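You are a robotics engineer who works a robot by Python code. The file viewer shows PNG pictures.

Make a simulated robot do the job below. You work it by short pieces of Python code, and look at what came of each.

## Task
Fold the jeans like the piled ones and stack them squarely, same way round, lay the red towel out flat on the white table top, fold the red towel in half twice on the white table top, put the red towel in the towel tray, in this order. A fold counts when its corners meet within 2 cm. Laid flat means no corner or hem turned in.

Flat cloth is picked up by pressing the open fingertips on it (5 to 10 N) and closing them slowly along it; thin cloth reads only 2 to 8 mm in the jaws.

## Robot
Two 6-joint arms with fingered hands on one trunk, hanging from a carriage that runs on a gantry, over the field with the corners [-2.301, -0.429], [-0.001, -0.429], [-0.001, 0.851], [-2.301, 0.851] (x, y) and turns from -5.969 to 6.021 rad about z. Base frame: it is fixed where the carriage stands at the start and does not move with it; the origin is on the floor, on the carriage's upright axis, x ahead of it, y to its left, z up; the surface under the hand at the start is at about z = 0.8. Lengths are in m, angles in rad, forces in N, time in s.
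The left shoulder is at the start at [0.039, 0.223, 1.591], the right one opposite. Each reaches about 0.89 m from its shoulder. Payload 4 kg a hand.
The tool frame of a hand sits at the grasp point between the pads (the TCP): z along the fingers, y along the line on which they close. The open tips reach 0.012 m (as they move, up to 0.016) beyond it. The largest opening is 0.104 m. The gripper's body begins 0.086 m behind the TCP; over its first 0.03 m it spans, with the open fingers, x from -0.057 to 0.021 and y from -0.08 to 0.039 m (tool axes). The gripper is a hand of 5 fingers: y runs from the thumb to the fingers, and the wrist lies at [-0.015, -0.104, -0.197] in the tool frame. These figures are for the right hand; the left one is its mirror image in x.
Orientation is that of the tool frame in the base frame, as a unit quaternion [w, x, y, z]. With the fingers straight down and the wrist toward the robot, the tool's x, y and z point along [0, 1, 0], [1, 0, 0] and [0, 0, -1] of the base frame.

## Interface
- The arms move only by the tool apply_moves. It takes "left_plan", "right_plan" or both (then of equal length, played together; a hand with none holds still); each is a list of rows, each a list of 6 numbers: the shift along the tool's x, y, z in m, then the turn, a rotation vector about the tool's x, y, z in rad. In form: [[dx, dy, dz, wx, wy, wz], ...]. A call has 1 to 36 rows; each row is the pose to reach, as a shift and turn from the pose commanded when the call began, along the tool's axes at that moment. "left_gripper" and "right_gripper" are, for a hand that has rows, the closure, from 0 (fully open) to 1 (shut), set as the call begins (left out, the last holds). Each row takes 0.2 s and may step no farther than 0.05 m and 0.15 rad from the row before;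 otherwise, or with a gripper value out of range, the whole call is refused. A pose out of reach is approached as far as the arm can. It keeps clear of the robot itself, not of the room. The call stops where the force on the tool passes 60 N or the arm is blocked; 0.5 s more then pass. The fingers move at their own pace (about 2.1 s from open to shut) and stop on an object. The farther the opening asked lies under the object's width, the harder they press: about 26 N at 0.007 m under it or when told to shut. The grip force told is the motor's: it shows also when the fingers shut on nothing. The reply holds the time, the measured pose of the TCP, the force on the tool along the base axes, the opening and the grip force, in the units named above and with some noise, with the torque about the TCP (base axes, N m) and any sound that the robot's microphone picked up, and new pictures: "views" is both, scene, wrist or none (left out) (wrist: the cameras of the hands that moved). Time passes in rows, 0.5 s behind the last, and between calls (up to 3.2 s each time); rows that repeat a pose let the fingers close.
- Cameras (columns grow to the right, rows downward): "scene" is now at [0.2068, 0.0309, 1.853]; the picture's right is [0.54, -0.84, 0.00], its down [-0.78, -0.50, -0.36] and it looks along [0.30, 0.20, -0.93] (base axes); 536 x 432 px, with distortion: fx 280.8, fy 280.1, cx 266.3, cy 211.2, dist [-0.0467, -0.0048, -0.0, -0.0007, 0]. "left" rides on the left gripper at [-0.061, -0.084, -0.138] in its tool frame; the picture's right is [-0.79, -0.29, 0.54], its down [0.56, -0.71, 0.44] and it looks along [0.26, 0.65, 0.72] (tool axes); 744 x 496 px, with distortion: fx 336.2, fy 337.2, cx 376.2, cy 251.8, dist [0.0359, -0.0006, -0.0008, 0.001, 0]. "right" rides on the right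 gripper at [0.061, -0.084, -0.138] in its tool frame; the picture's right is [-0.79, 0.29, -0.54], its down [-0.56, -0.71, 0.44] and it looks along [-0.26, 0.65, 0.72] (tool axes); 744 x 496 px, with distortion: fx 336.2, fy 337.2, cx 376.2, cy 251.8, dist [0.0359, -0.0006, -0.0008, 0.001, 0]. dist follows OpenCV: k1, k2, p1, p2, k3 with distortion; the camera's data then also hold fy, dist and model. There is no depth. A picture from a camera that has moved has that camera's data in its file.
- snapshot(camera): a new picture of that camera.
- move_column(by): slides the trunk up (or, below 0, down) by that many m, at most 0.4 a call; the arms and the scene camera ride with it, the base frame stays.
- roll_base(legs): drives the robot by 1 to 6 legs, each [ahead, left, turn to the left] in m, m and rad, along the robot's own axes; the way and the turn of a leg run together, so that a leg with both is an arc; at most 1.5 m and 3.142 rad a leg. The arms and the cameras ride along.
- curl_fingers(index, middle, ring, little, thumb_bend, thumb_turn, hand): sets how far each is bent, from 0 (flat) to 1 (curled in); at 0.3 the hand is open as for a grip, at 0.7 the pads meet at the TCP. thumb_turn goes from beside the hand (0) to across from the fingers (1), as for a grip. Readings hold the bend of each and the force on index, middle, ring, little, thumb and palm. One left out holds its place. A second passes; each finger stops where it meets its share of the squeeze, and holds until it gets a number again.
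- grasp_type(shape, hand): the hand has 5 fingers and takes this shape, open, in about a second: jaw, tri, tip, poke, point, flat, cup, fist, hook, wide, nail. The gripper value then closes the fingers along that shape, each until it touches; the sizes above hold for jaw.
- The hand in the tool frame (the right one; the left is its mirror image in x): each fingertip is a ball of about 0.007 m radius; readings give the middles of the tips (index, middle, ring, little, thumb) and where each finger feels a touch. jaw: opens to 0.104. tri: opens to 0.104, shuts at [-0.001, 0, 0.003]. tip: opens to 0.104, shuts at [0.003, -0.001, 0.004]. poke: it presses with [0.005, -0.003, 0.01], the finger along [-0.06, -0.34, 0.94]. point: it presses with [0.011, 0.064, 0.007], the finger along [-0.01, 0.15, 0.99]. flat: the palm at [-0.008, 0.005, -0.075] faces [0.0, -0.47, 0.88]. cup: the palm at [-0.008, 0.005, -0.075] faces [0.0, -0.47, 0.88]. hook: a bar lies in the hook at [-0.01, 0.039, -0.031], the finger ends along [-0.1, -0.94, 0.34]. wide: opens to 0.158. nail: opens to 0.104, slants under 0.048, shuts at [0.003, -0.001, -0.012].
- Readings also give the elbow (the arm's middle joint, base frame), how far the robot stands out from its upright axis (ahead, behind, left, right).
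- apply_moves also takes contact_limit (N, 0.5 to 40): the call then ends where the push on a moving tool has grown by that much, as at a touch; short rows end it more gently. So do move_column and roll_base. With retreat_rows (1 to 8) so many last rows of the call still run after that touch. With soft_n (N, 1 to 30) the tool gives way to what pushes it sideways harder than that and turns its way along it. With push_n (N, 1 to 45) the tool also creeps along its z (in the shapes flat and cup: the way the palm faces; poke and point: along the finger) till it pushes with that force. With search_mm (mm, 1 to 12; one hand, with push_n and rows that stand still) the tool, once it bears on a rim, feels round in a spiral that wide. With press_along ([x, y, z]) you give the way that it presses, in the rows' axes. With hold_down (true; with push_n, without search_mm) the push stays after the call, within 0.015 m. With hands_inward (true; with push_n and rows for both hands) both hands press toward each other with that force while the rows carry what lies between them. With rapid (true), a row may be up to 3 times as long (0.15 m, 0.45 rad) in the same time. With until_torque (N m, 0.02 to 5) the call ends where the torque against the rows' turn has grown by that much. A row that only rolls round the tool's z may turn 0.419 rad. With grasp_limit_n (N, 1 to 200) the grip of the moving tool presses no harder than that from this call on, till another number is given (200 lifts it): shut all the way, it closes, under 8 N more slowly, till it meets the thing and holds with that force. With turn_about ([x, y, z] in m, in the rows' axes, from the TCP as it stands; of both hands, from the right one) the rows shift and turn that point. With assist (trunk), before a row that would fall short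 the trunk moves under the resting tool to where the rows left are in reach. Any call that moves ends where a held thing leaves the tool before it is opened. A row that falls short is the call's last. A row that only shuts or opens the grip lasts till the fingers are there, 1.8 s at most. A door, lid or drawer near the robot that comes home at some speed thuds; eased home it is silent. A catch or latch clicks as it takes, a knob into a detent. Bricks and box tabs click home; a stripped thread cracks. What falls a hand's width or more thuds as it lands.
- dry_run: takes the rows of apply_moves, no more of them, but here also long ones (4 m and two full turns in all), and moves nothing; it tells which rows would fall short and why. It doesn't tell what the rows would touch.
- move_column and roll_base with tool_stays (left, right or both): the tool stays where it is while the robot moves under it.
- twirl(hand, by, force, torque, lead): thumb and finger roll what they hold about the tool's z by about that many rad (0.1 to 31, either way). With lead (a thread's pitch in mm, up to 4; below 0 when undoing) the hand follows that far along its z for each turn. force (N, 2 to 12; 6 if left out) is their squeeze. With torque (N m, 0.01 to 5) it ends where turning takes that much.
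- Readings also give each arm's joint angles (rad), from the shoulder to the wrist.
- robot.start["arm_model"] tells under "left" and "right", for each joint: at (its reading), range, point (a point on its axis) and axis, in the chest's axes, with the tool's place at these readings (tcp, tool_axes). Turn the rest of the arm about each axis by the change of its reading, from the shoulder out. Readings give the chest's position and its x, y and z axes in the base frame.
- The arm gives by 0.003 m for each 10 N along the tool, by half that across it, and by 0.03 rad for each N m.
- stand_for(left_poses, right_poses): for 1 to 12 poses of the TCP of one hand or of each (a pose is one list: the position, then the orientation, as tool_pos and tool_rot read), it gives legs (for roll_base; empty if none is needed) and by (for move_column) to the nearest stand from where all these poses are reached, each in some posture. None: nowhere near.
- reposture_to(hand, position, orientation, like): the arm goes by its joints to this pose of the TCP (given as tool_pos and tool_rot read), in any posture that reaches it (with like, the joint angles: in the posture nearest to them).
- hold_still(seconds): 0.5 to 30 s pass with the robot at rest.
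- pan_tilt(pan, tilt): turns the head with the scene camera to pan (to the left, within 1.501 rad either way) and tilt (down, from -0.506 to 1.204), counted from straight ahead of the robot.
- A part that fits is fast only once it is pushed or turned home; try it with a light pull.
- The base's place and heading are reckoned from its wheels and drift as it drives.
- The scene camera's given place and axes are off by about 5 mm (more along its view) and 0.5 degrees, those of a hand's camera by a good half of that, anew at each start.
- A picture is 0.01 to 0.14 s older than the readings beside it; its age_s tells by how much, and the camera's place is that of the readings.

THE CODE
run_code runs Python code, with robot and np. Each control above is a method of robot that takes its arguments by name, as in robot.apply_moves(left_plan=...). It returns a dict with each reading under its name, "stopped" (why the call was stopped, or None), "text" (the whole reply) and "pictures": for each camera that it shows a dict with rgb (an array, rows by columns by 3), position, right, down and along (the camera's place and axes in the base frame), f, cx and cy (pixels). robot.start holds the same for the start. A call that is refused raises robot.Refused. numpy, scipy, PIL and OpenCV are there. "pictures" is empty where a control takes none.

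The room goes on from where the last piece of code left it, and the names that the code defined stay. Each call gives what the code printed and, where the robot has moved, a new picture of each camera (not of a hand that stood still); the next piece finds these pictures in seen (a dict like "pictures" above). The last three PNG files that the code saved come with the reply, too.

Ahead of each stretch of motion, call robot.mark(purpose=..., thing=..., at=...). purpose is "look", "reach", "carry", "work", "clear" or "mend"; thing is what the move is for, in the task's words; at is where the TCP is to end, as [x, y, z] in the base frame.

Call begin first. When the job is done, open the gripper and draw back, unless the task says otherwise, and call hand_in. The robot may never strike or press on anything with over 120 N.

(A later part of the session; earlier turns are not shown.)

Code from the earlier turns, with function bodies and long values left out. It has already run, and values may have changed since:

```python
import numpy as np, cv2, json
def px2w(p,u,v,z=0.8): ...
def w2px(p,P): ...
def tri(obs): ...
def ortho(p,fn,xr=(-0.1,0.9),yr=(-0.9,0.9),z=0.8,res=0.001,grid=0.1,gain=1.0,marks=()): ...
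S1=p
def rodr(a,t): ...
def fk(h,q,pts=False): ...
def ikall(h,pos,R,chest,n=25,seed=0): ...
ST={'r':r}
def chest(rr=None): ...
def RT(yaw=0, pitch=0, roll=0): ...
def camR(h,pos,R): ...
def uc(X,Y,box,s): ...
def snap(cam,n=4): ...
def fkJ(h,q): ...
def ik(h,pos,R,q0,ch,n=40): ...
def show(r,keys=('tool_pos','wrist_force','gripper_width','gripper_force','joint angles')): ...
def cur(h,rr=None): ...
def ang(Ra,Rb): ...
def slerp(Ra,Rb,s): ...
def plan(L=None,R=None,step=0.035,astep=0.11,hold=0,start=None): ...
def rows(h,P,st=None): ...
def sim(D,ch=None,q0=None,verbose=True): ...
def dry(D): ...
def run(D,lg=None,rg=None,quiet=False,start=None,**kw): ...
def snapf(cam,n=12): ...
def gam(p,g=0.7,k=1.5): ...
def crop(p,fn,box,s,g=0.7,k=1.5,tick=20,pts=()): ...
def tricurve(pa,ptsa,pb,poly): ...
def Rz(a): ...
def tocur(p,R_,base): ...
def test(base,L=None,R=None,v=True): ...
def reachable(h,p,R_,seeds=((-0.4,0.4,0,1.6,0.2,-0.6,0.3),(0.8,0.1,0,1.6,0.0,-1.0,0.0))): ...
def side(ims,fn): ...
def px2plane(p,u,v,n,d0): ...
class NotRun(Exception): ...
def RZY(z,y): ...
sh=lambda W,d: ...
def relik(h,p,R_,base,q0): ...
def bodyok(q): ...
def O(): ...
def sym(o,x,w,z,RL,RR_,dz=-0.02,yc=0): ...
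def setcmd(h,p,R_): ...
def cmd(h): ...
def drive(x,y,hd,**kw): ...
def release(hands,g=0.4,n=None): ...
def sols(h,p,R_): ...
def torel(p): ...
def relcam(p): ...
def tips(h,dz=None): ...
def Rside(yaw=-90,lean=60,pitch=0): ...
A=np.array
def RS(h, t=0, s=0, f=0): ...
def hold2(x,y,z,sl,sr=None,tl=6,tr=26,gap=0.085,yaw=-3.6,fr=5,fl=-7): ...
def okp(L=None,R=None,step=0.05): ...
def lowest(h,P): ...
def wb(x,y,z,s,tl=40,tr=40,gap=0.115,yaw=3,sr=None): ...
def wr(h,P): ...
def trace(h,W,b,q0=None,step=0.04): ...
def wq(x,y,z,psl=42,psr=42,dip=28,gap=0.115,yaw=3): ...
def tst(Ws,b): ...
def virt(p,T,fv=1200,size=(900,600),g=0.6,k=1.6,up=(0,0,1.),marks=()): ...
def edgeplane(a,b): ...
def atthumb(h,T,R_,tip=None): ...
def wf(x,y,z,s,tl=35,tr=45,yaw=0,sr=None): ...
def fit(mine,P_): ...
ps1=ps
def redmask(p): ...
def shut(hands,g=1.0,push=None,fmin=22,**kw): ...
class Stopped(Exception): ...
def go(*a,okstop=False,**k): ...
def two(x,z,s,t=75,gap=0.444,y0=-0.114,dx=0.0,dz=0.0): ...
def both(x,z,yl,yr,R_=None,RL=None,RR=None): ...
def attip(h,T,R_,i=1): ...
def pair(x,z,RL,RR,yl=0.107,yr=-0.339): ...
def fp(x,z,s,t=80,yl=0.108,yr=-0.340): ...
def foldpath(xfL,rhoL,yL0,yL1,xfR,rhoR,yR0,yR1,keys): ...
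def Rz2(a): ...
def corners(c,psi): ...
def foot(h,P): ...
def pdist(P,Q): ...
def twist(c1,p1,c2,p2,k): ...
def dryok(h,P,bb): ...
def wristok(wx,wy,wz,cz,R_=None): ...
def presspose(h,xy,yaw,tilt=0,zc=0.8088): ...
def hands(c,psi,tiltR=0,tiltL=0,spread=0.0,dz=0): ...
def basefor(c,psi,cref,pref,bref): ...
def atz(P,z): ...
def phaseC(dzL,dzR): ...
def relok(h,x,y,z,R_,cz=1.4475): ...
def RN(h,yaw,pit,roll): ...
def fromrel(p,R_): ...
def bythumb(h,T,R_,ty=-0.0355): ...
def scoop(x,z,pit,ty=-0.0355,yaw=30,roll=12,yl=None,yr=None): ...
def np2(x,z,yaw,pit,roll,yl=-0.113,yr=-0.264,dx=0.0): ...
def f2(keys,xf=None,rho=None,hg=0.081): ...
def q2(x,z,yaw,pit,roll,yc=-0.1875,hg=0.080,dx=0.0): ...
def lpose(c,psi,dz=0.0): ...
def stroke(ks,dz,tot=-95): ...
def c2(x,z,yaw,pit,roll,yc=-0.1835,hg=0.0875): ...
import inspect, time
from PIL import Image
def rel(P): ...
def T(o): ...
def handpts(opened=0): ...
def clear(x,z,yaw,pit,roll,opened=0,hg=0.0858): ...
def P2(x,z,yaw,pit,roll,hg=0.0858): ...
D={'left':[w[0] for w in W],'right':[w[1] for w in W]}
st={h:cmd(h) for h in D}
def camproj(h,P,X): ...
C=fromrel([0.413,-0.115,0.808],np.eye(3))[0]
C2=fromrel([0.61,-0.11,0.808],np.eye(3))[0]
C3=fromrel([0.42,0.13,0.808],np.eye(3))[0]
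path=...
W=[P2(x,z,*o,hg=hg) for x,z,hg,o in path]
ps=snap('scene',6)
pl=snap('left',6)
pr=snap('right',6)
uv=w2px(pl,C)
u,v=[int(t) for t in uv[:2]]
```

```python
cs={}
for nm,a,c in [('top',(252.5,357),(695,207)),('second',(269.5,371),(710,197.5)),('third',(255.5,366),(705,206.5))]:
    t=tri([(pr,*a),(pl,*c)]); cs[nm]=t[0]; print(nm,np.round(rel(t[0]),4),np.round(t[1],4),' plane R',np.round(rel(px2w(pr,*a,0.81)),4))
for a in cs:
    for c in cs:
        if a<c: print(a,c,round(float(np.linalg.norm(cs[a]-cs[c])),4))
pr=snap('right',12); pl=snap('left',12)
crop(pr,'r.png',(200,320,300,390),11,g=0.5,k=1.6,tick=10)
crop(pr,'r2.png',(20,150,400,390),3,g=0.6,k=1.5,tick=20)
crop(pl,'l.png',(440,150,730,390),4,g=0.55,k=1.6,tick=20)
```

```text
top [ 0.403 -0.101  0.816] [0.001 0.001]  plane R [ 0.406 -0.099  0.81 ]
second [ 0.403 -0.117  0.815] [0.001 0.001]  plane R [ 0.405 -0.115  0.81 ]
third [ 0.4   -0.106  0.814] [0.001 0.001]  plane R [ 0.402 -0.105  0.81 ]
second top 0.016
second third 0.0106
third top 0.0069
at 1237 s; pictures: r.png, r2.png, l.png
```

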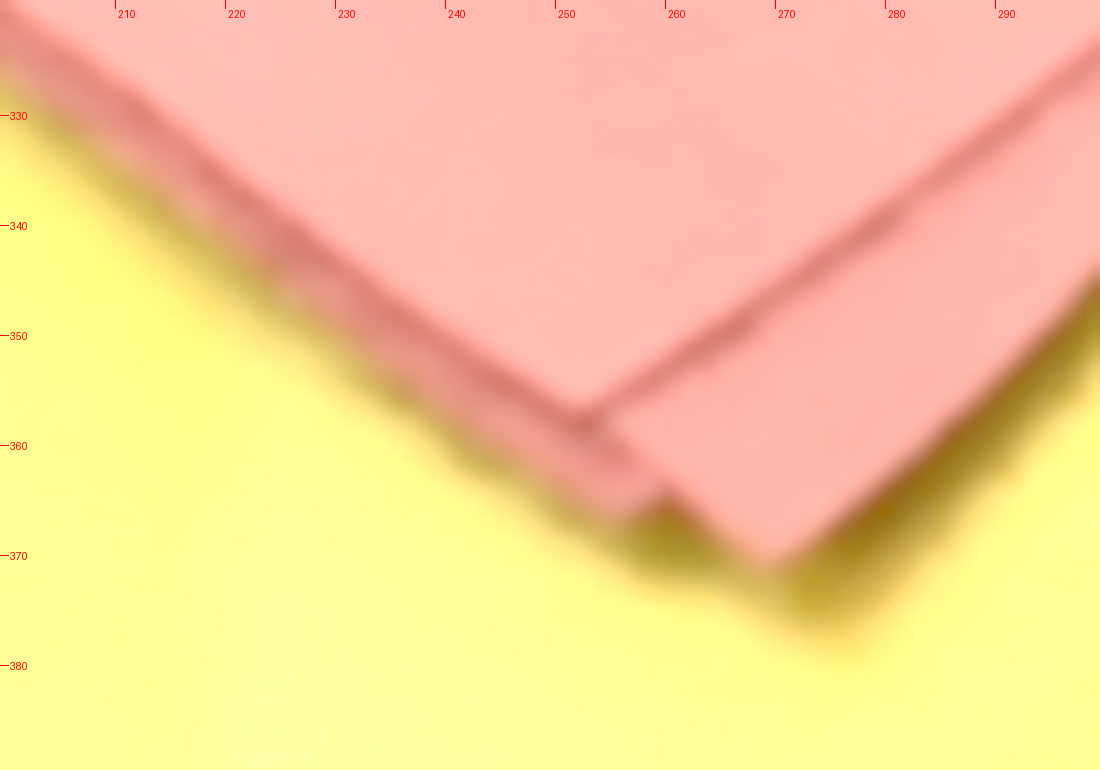

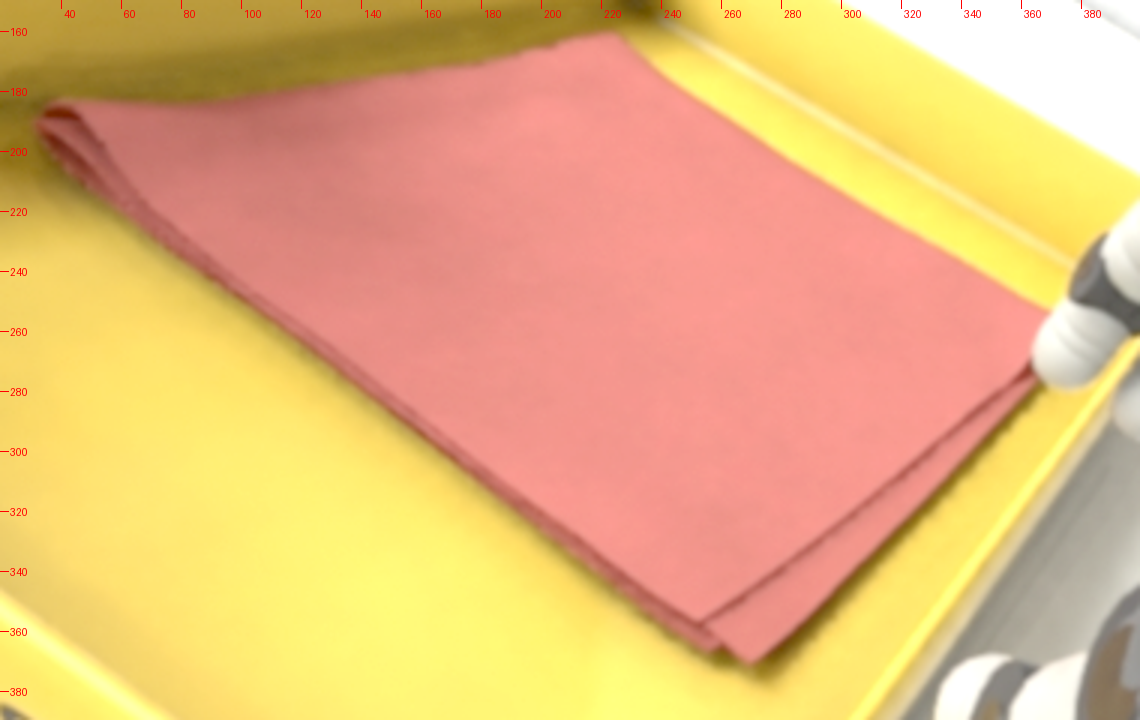

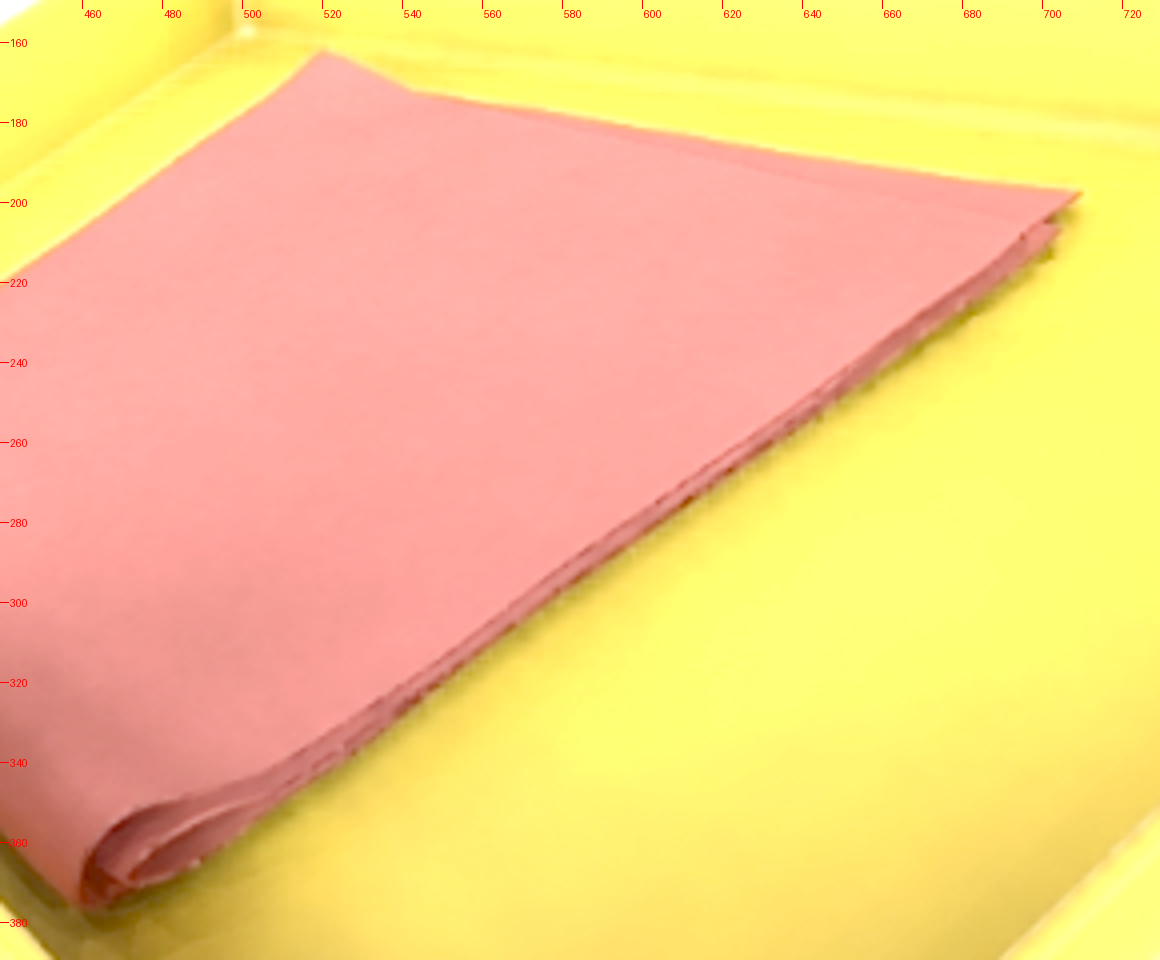

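```python
cands=[(0.28,0.915,0.175,(15,22,16)),(0.28,0.915,0.19,(15,22,16)),(0.28,0.92,0.2,(15,19,16))]
for x,z,hg,o in cands:
    L,R=P2(x,z,*o,hg=hg); cam=rel(R[0]+R[1]@A([0.061,-0.084,-0.138]))
    zr=0.806+(cam[2]-0.806)*(0.403-0.324)/(0.403-cam[0])
    print(x,z,hg,o,okp([L],[R])[:60],np.round(cam,3),'ray z at rim',round(zr,3),camproj('right',R,C))
x,z,hg,o=cands[0]
L,R=P2(x,z,*o,hg=hg)
if okp([L],[R]).startswith('every'):
    robot.mark(purpose='clear',thing='red towel',at=[float(v) for v in R[0]])
    r=go([L],[R],step=0.02,lg=0.0,rg=0.0)
    pr=snap('right',12); pl=snap('left',12)
    uv=w2px(pr,cs['third']); u,v=[int(t) for t in uv[:2]]
    crop(pr,'r.png',(u-60,v-40,u+50,v+30),10,g=0.6,k=1.5,tick=10)
    uv=w2px(pl,cs['third']); u,v=[int(t) for t in uv[:2]]
    crop(pl,'l.png',(u-60,v-35,min(744,u+40),v+40),10,g=0.6,k=1.5,tick=10)
```

```text
0.28 0.915 0.175 (15, 22, 16) every row is in reach [ 0.145 -0.192  1.022] ray z at rim 0.872 [333. 297. 351.]
0.28 0.915 0.19 (15, 22, 16) every row is in reach [ 0.145 -0.207  1.022] ray z at rim 0.872 [321. 289. 355.]
0.28 0.92 0.2 (15, 19, 16) every row is in reach [ 0.151 -0.216  1.034] ray z at rim 0.877 [316. 279. 360.]
t 1238.3 stopped None base [-0.2846, 0.6236, 0.099] chest z 1.4463
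  left [[-0.0218, 0.8237, 0.9158], [0.1, 0.0, 0.2], 0.0977, 0.1, [-0.703, 0.07, 0.0, 2.135, 0.883, -0.579, -0.693]]
  right [[0.0107, 0.474, 0.9141], [-0.2, -0.9, -0.2], 0.0984, 0.1, [-0.707, 0.105, 0.0, 2.129, 0.887, -0.557, -0.665]]
  > left joints allow a turn about the tool's z of: [2.269, -0.349]
  > right joints allow a turn about the tool's z of: [0.349, -2.269]
  > stops so far: 1, the hardest at 94 N
at 1239 s; pictures: scene, right, left, r.png, l.png
```

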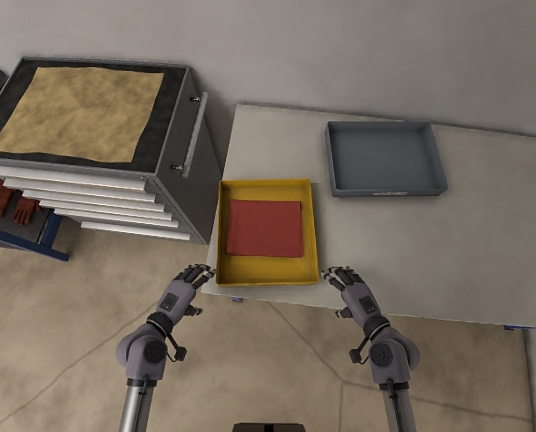

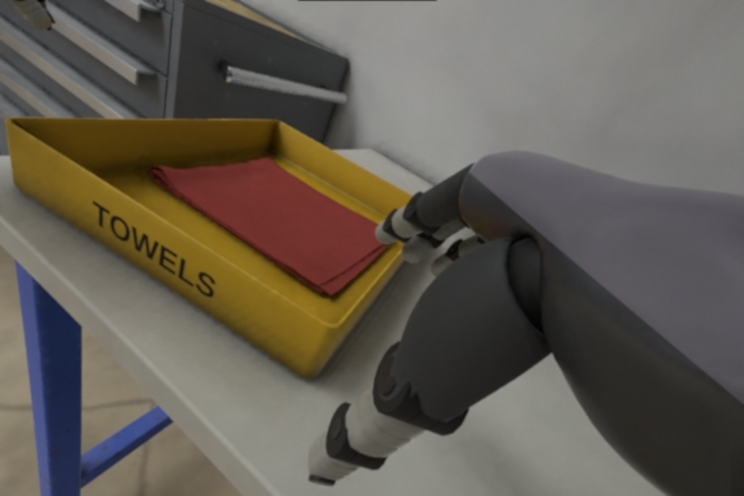

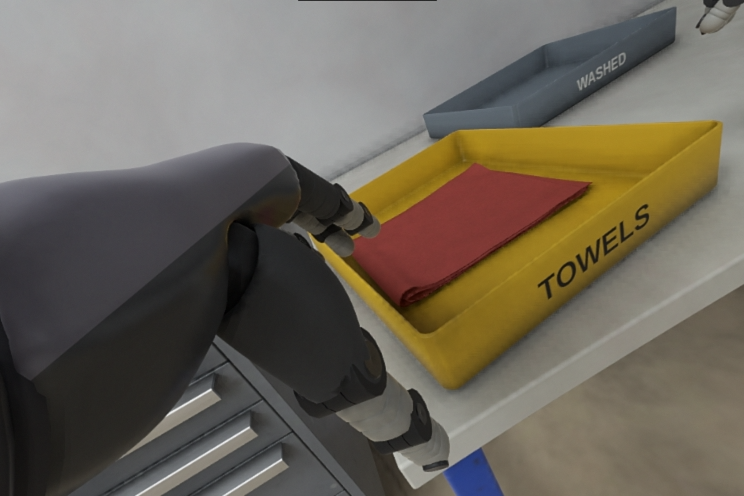

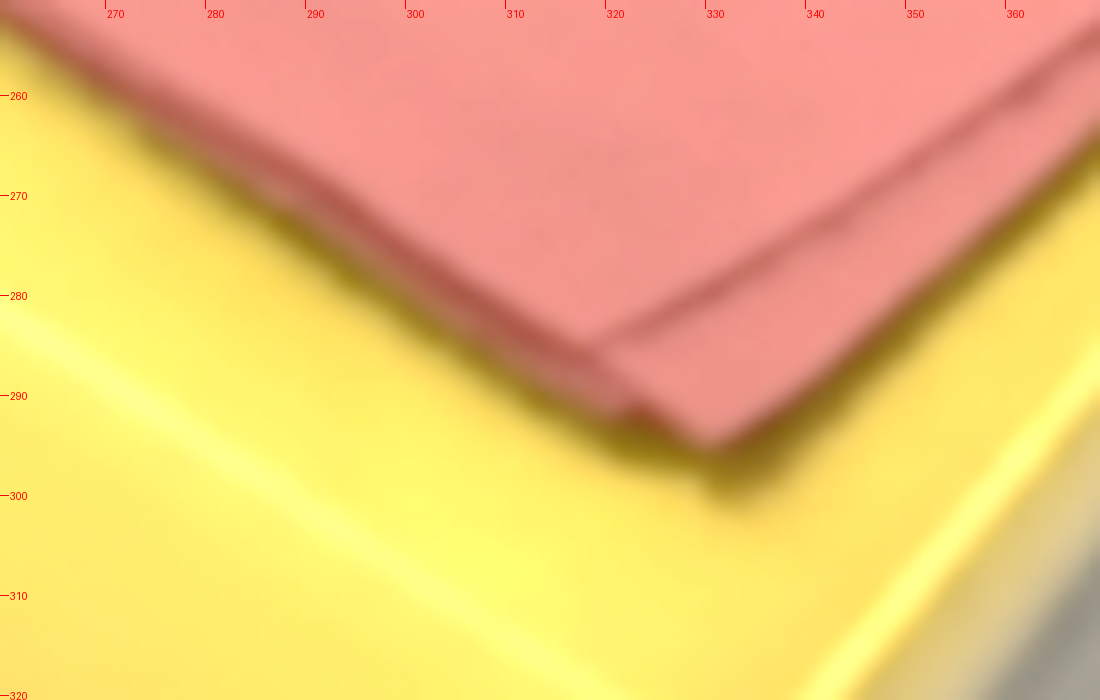

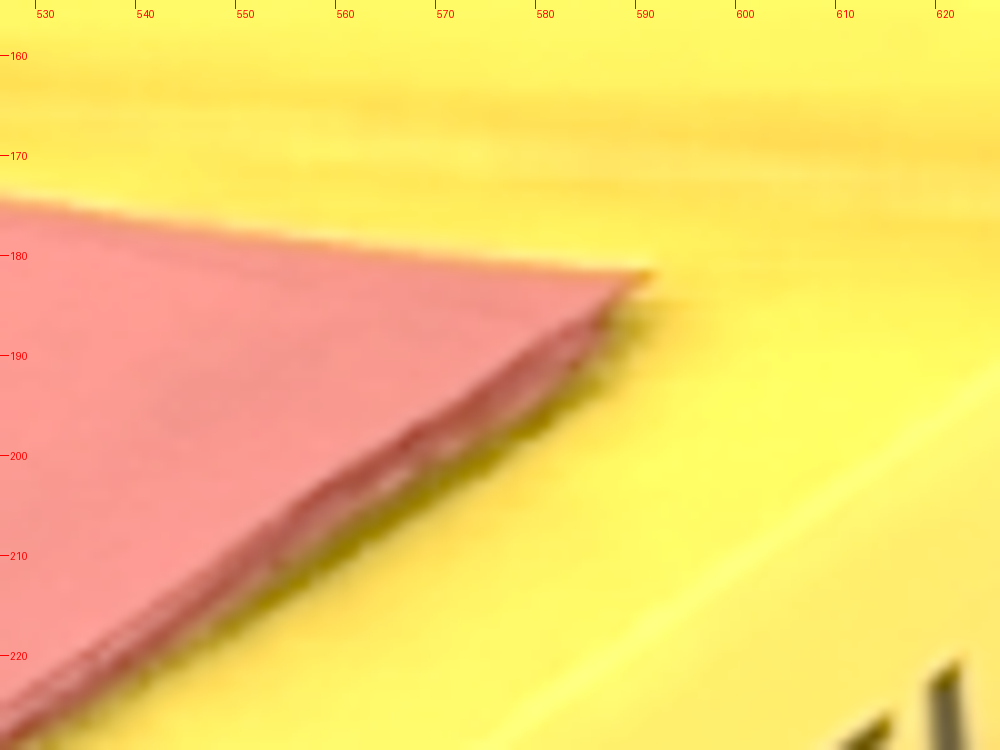

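```python
print('dark red spot',np.round(rel(px2w(pr,323.5,292,0.807)),4),'2nd',np.round(rel(px2w(pr,330.5,295.5,0.813)),4),'3rd',np.round(rel(px2w(pr,320.5,292,0.811)),4),'top',np.round(rel(px2w(pr,318,285.5,0.815)),4))
ps0=snap('scene',4)
for nm,u,v in [('grey NL',331.5,192),('grey NR',447,189),('grey FR',430,122),('grey FL',327,122)]: print(nm,np.round(px2w(ps0,u,v,0.853),3))
robot.mark(purpose='look',thing='jeans pile',at=[float(v) for v in cur('right')[0]])
r=robot.pan_tilt(pan=-1.1,tilt=0.7); ST['r']=r
ps=snap('scene',10)
uv=w2px(ps,A([0.38,-0.56,0.83])); u,v=[int(t) for t in uv[:2]]
crop(ps,'c.png',(u-70,v-50,u+70,v+50),8,g=0.7,k=1.3)
p0=robot.start['pictures']['scene']
Image.fromarray(p0['rgb']).resize((1072,864),Image.LANCZOS).save('start.png')
```

```text
dark red spot [ 0.409 -0.106  0.807] 2nd [ 0.404 -0.116  0.813] 3rd [ 0.402 -0.106  0.811] top [ 0.403 -0.1    0.815]
grey NL [0.352 0.47  0.853]
grey NR [0.406 0.068 0.853]
grey FR [0.69  0.094 0.853]
grey FL [0.643 0.491 0.853]
at 1243 s; pictures: scene, c.png, start.png
```

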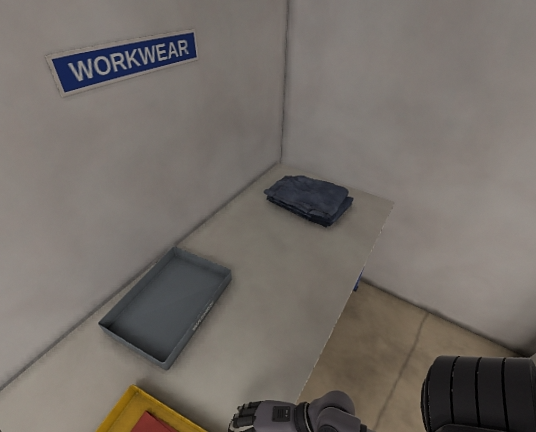

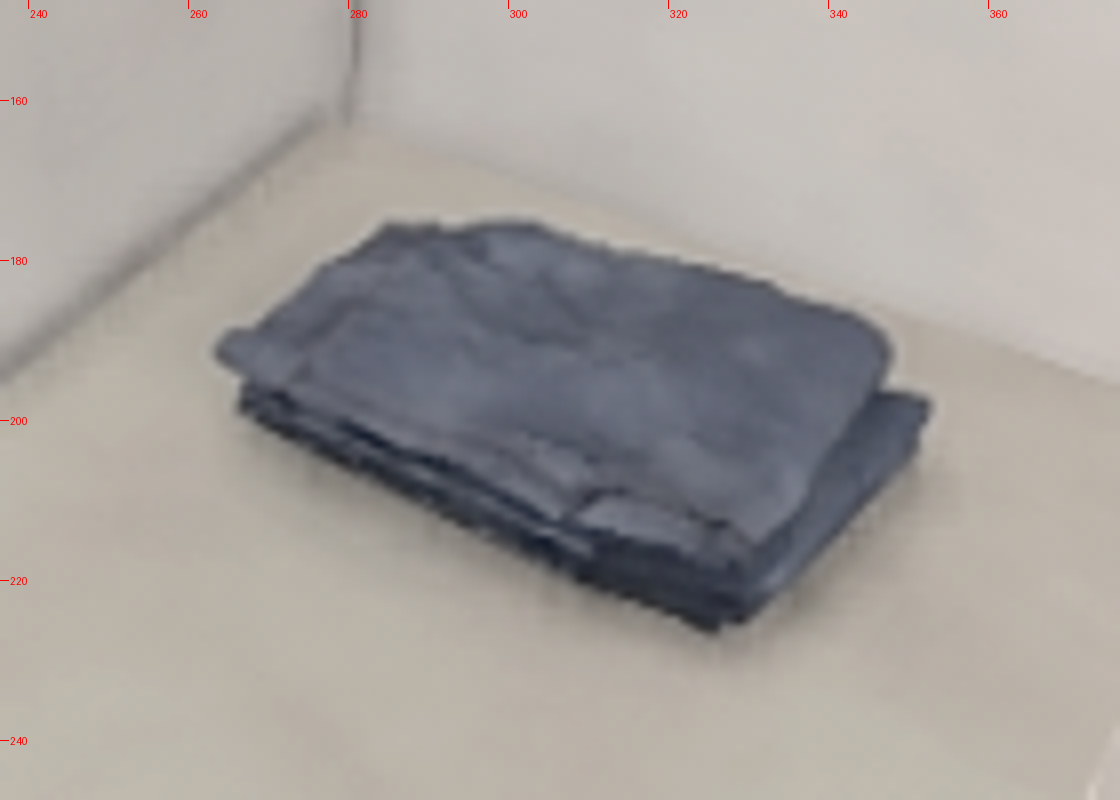

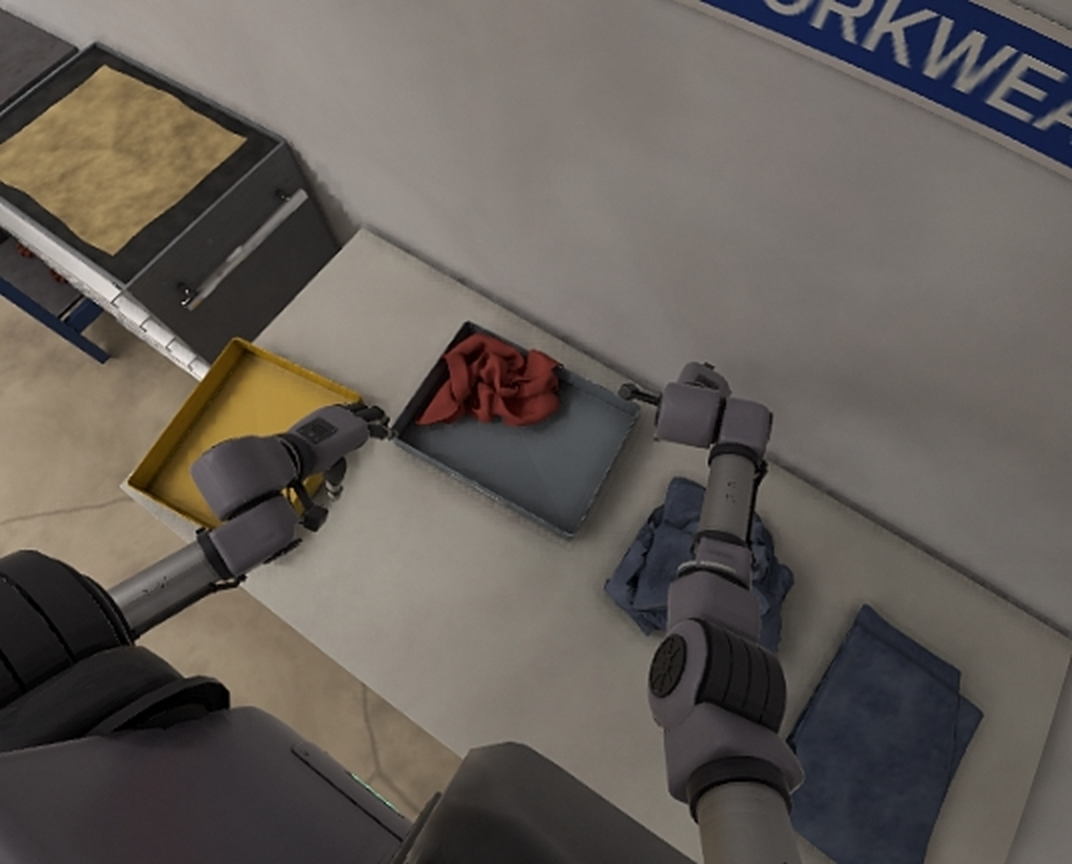

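```python
p0=dict(robot.start['pictures']['scene'])
g0=[px2w(p0,u/2,v/2,0.853) for u,v in [(394,437),(571,535),(640,408),(469,321)]]
g1=[px2w(ps0,u,v,0.853) for u,v in [(331.5,192),(447,189),(430,122),(327,122)]]
print('grey start',np.round(g0,3)); print('centre shift',np.round(np.mean(g1,0)-np.mean(g0,0),3))
an=lambda g: np.degrees(np.arctan2(*(g[0]+g[3]-g[1]-g[2])[[1,0]]))
print('turn',round(an(g1)-an(g0),1))
print('yellow FL start',np.round(px2w(p0,237/2,338/2,0.852),3),'NL',np.round(px2w(p0,128/2,483/2,0.852),3),' now',np.round(px2w(ps0,219.5,180,0.852),3),np.round(px2w(ps0,216.7,283,0.852),3))
for nm,u,v,z in [('pile near-right',352,198,0.825),('pile near-left',328,224,0.815),('pile far-left',266.5,198,0.81),('top near-right',347.5,191,0.855),('top near-left',331,218,0.845),('top far-left',263.5,191.5,0.845)]:
    print(nm,np.round(px2w(ps,u,v,z),3))
ortho(gam(p0,0.6,1.5),'o0.png',xr=(0.05,0.75),yr=(-0.85,-0.3),z=0.83,res=0.001,grid=0.05)
ortho(gam(ps,0.6,1.5),'o1.png',xr=(0.05,0.75),yr=(-0.85,-0.3),z=0.85,res=0.001,grid=0.05)
import os,glob
fs=sorted(glob.glob('*.png'),key=os.path.getmtime); print([(f,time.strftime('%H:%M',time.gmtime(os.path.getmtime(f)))) for f in fs][-60:], os.getcwd())
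```

```text
grey start [[0.367 0.446 0.853]
 [0.39  0.068 0.853]
 [0.671 0.083 0.853]
 [0.652 0.473 0.853]]
centre shift [0.003 0.013 0.   ]
turn 4.1
yellow FL start [0.362 0.855 0.852] NL [0.019 0.816 0.852]  now [0.359 0.853 0.852] [0.016 0.806 0.852]
pile near-right [ 0.182 -0.699  0.825]
pile near-left [ 0.213 -0.445  0.815]
pile far-left [ 0.583 -0.464  0.81 ]
top near-right [ 0.216 -0.705  0.855]
top near-left [ 0.208 -0.46   0.845]
top far-left [ 0.604 -0.466  0.845]
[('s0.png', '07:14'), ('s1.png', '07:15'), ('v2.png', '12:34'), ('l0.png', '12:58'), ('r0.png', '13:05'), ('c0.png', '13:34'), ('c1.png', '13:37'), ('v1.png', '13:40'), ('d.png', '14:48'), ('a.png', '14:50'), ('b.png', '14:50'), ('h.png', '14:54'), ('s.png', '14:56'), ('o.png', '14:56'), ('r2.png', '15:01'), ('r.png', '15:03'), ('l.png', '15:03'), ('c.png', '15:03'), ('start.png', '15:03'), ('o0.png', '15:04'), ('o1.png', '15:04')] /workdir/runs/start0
at 1243 s; pictures: o0.png, o1.png
```

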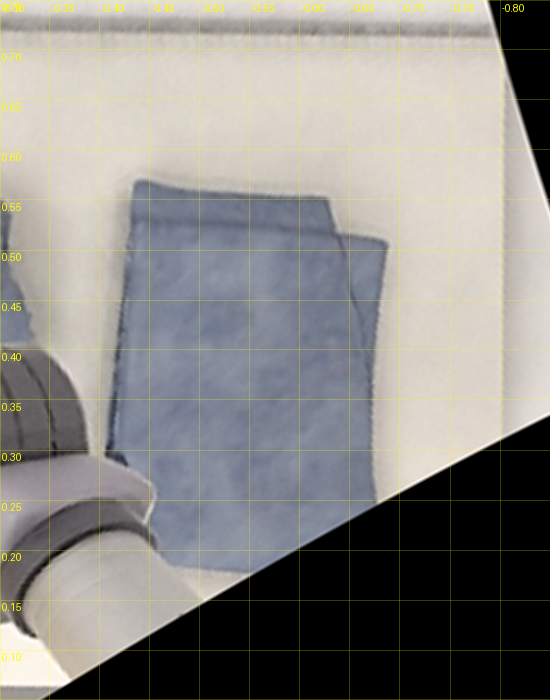

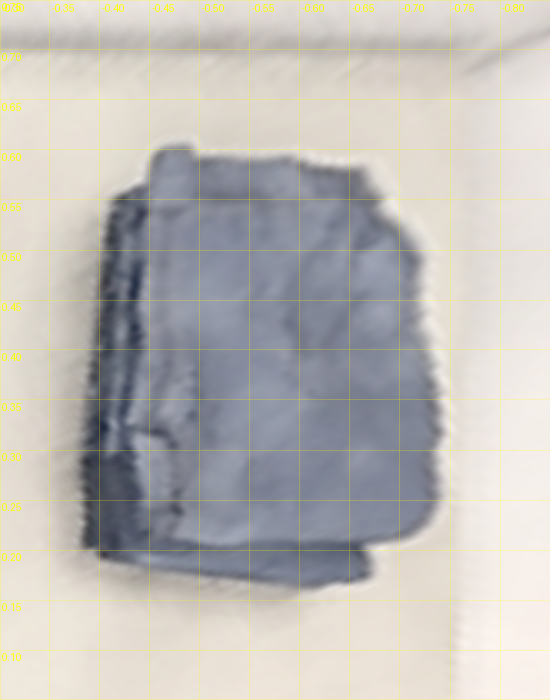

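```python
J=A([0.38,-0.56,0.85]); found=[]
def chk(nm,v):
    if isinstance(v,dict) and 'rgb' in v and 'position' in v:
        try:
            d=J-A(v['position']); 
            if d@A(v['along'])>0.1:
                uv=w2px(v,J); H,W_=np.asarray(v['rgb']).shape[:2]
                if 0<uv[0]<W_ and 0<uv[1]<H: found.append((nm,v,uv,np.linalg.norm(d)))
        except Exception as e: pass
for k,v in list(globals().items()):
    if k in('found',): continue
    chk(k,v)
    if isinstance(v,dict) and 'rgb' not in v and len(v)<60:
        for k2,v2 in v.items(): chk(f'{k}[{k2}]',v2)
for nm,v,uv,d in found: print(nm,np.asarray(v['rgb']).shape[:2],np.round(v['position'],2),np.round(uv),round(d,2))
# contact sheet
from PIL import ImageDraw
tiles=[]
for nm,v,uv,d in found[:48]:
    im=Image.fromarray(np.asarray(gam(v,0.7,1.3)['rgb']).astype(np.uint8)); s=int(0.33*v['f']/d)+10
    t=im.crop((int(uv[0]-s),int(uv[1]-s),int(uv[0]+s),int(uv[1]+s))).resize((200,200),Image.LANCZOS); ImageDraw.Draw(t).text((2,2),nm,fill=(255,0,0)); tiles.append(t)
n=len(tiles); sh=Image.new('RGB',(200*8,200*((n+7)//8)))
for i,t in enumerate(tiles): sh.paste(t,(200*(i%8),200*(i//8)))
sh.save('sheet.png')
```

```text
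seen[scene] (432, 536) [-0.08  0.57  1.75] [308. 195.] 1.51
S0 (432, 536) [ 0.2  -0.17  1.54] [417. 243.] 0.81
S1 (432, 536) [ 0.21 -0.03  1.85] [359. 203.] 1.15
S2 (432, 536) [ 0.21 -0.03  1.85] [359. 203.] 1.15
S3 (432, 536) [ 0.22 -0.2   1.71] [382. 262.] 0.95
g (432, 536) [-0.24 -0.13  1.73] [530. 378.] 1.16
S4 (432, 536) [-0.01  0.02  1.9 ] [365. 289.] 1.26
S5 (432, 536) [-0.01 -0.14  1.9 ] [331. 302.] 1.2
S (432, 536) [ 0.15 -0.45  1.88] [285. 250.] 1.06
S0_ (432, 536) [-0.11 -0.07  1.88] [387. 205.] 1.24
HL4 (496, 744) [-0.03 -0.1   1.87] [191. 391.] 1.2
HLa (496, 744) [-0.16 -0.14  0.65] [582.   2.] 0.71
HLp (496, 744) [ 0.37 -0.17  1.14] [442. 140.] 0.49
ps (432, 536) [-0.08  0.57  1.75] [308. 195.] 1.51
pA (432, 536) [ 0.19 -0.47  1.72] [284. 251.] 0.9
p0 (432, 536) [0.21 0.03 1.85] [448. 373.] 1.18
ps1 (432, 536) [ 0.18 -0.45  1.69] [290. 244.] 0.87
pp (432, 536) [0.18 0.07 1.85] [439. 258.] 1.2
pr0 (496, 744) [-0.15 -0.29  0.91] [504. 263.] 0.6
at 1243 s; pictures: sheet.png
```

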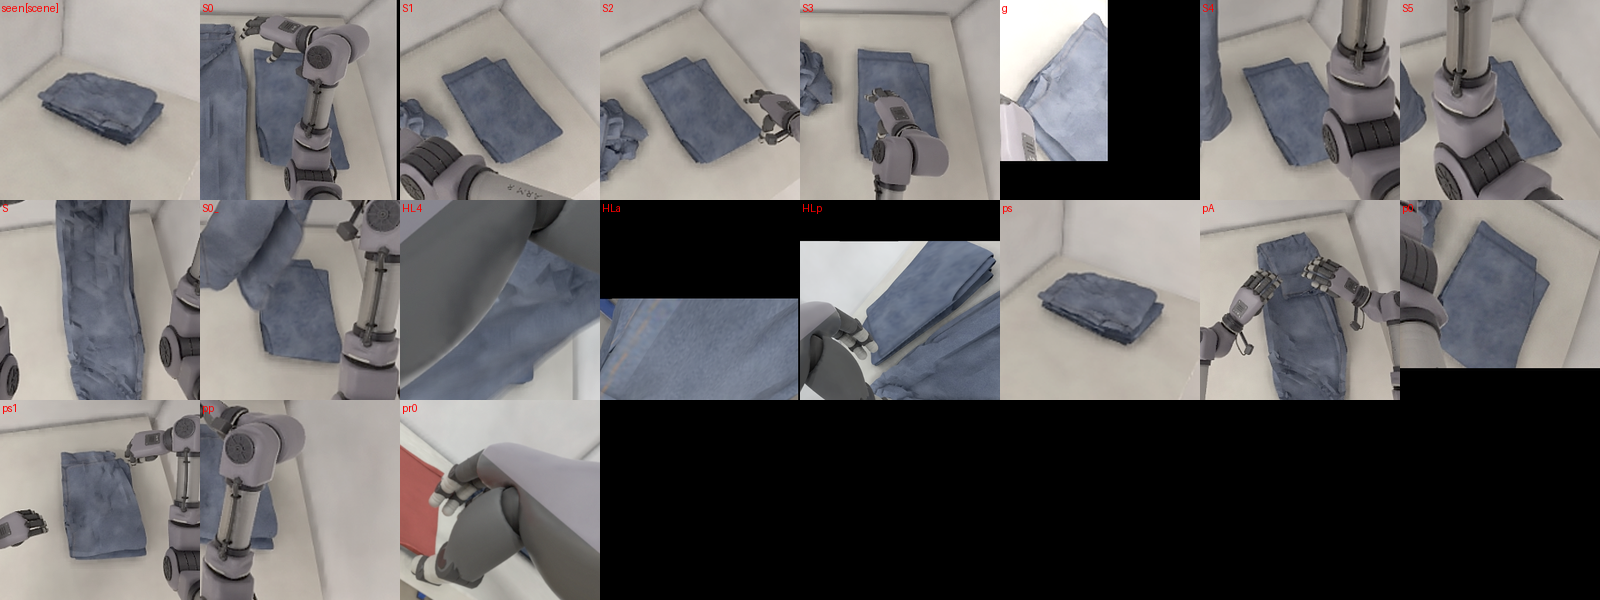

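```python
ortho(gam(ps1,0.6,1.5),'o0.png',xr=(0.1,0.7),yr=(-0.8,-0.35),z=0.86,res=0.0008,grid=0.05)
ortho(gam(S1,0.6,1.5),'o1.png',xr=(0.1,0.7),yr=(-0.8,-0.35),z=0.83,res=0.0008,grid=0.05)
ortho(gam(ps,0.6,1.5),'o2.png',xr=(0.1,0.7),yr=(-0.8,-0.35),z=0.865,res=0.0008,grid=0.05)
ims=[Image.open(f).convert('RGB') for f in ('o1.png','o0.png','o2.png')]
sh=Image.new('RGB',(sum(i.width for i in ims),ims[0].height)); x=0
for i in ims: sh.paste(i,(x,0)); x+=i.width
sh.save('sheet.png')
for f in ('o0.png','o1.png','o2.png'): os.remove(f)
```

```text
at 1243 s; pictures: sheet.png
```

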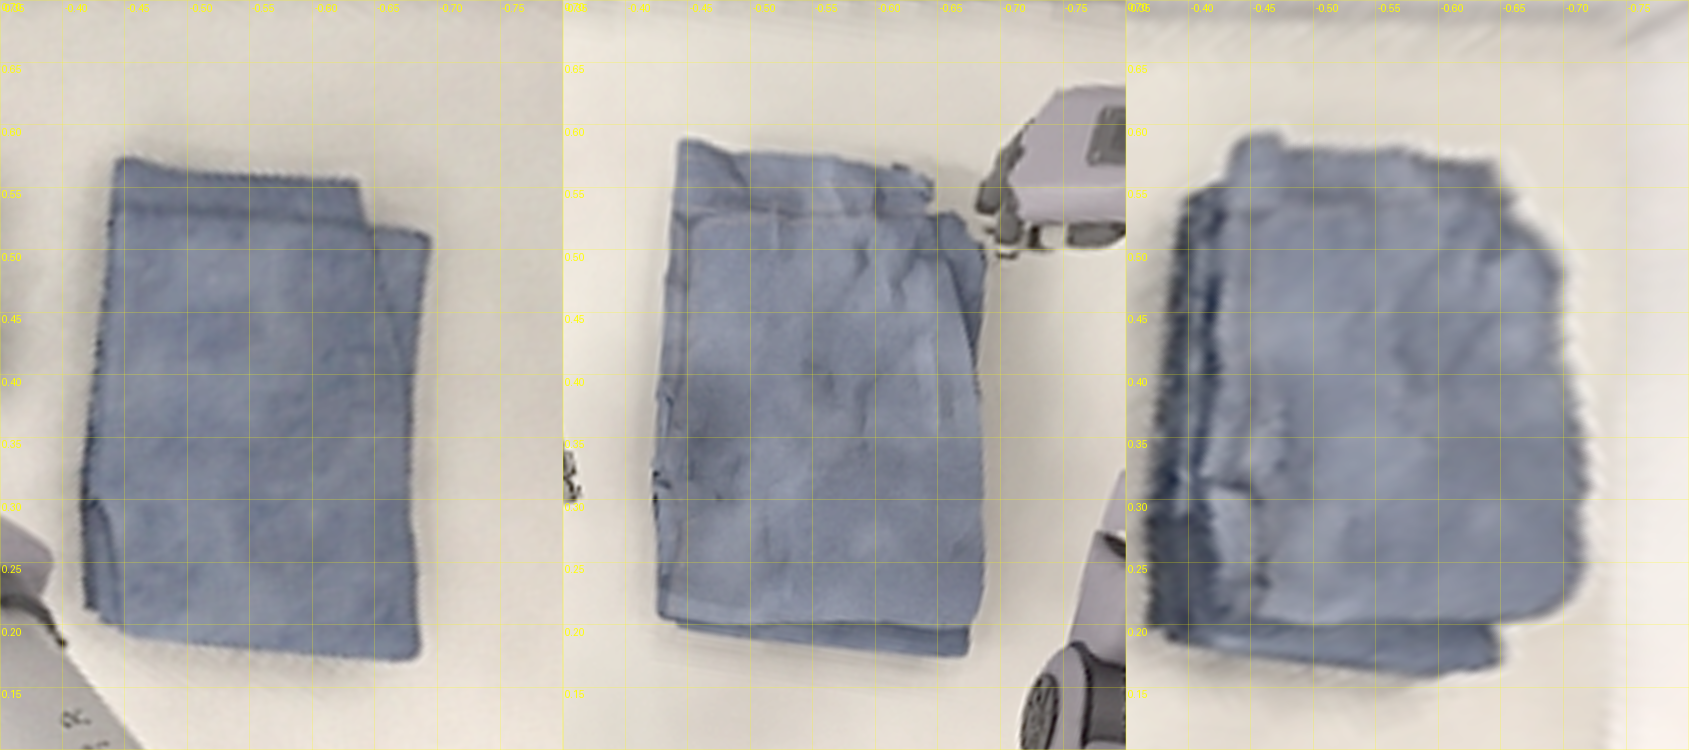

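Request:
hand_in()

```text
Handed in.
```

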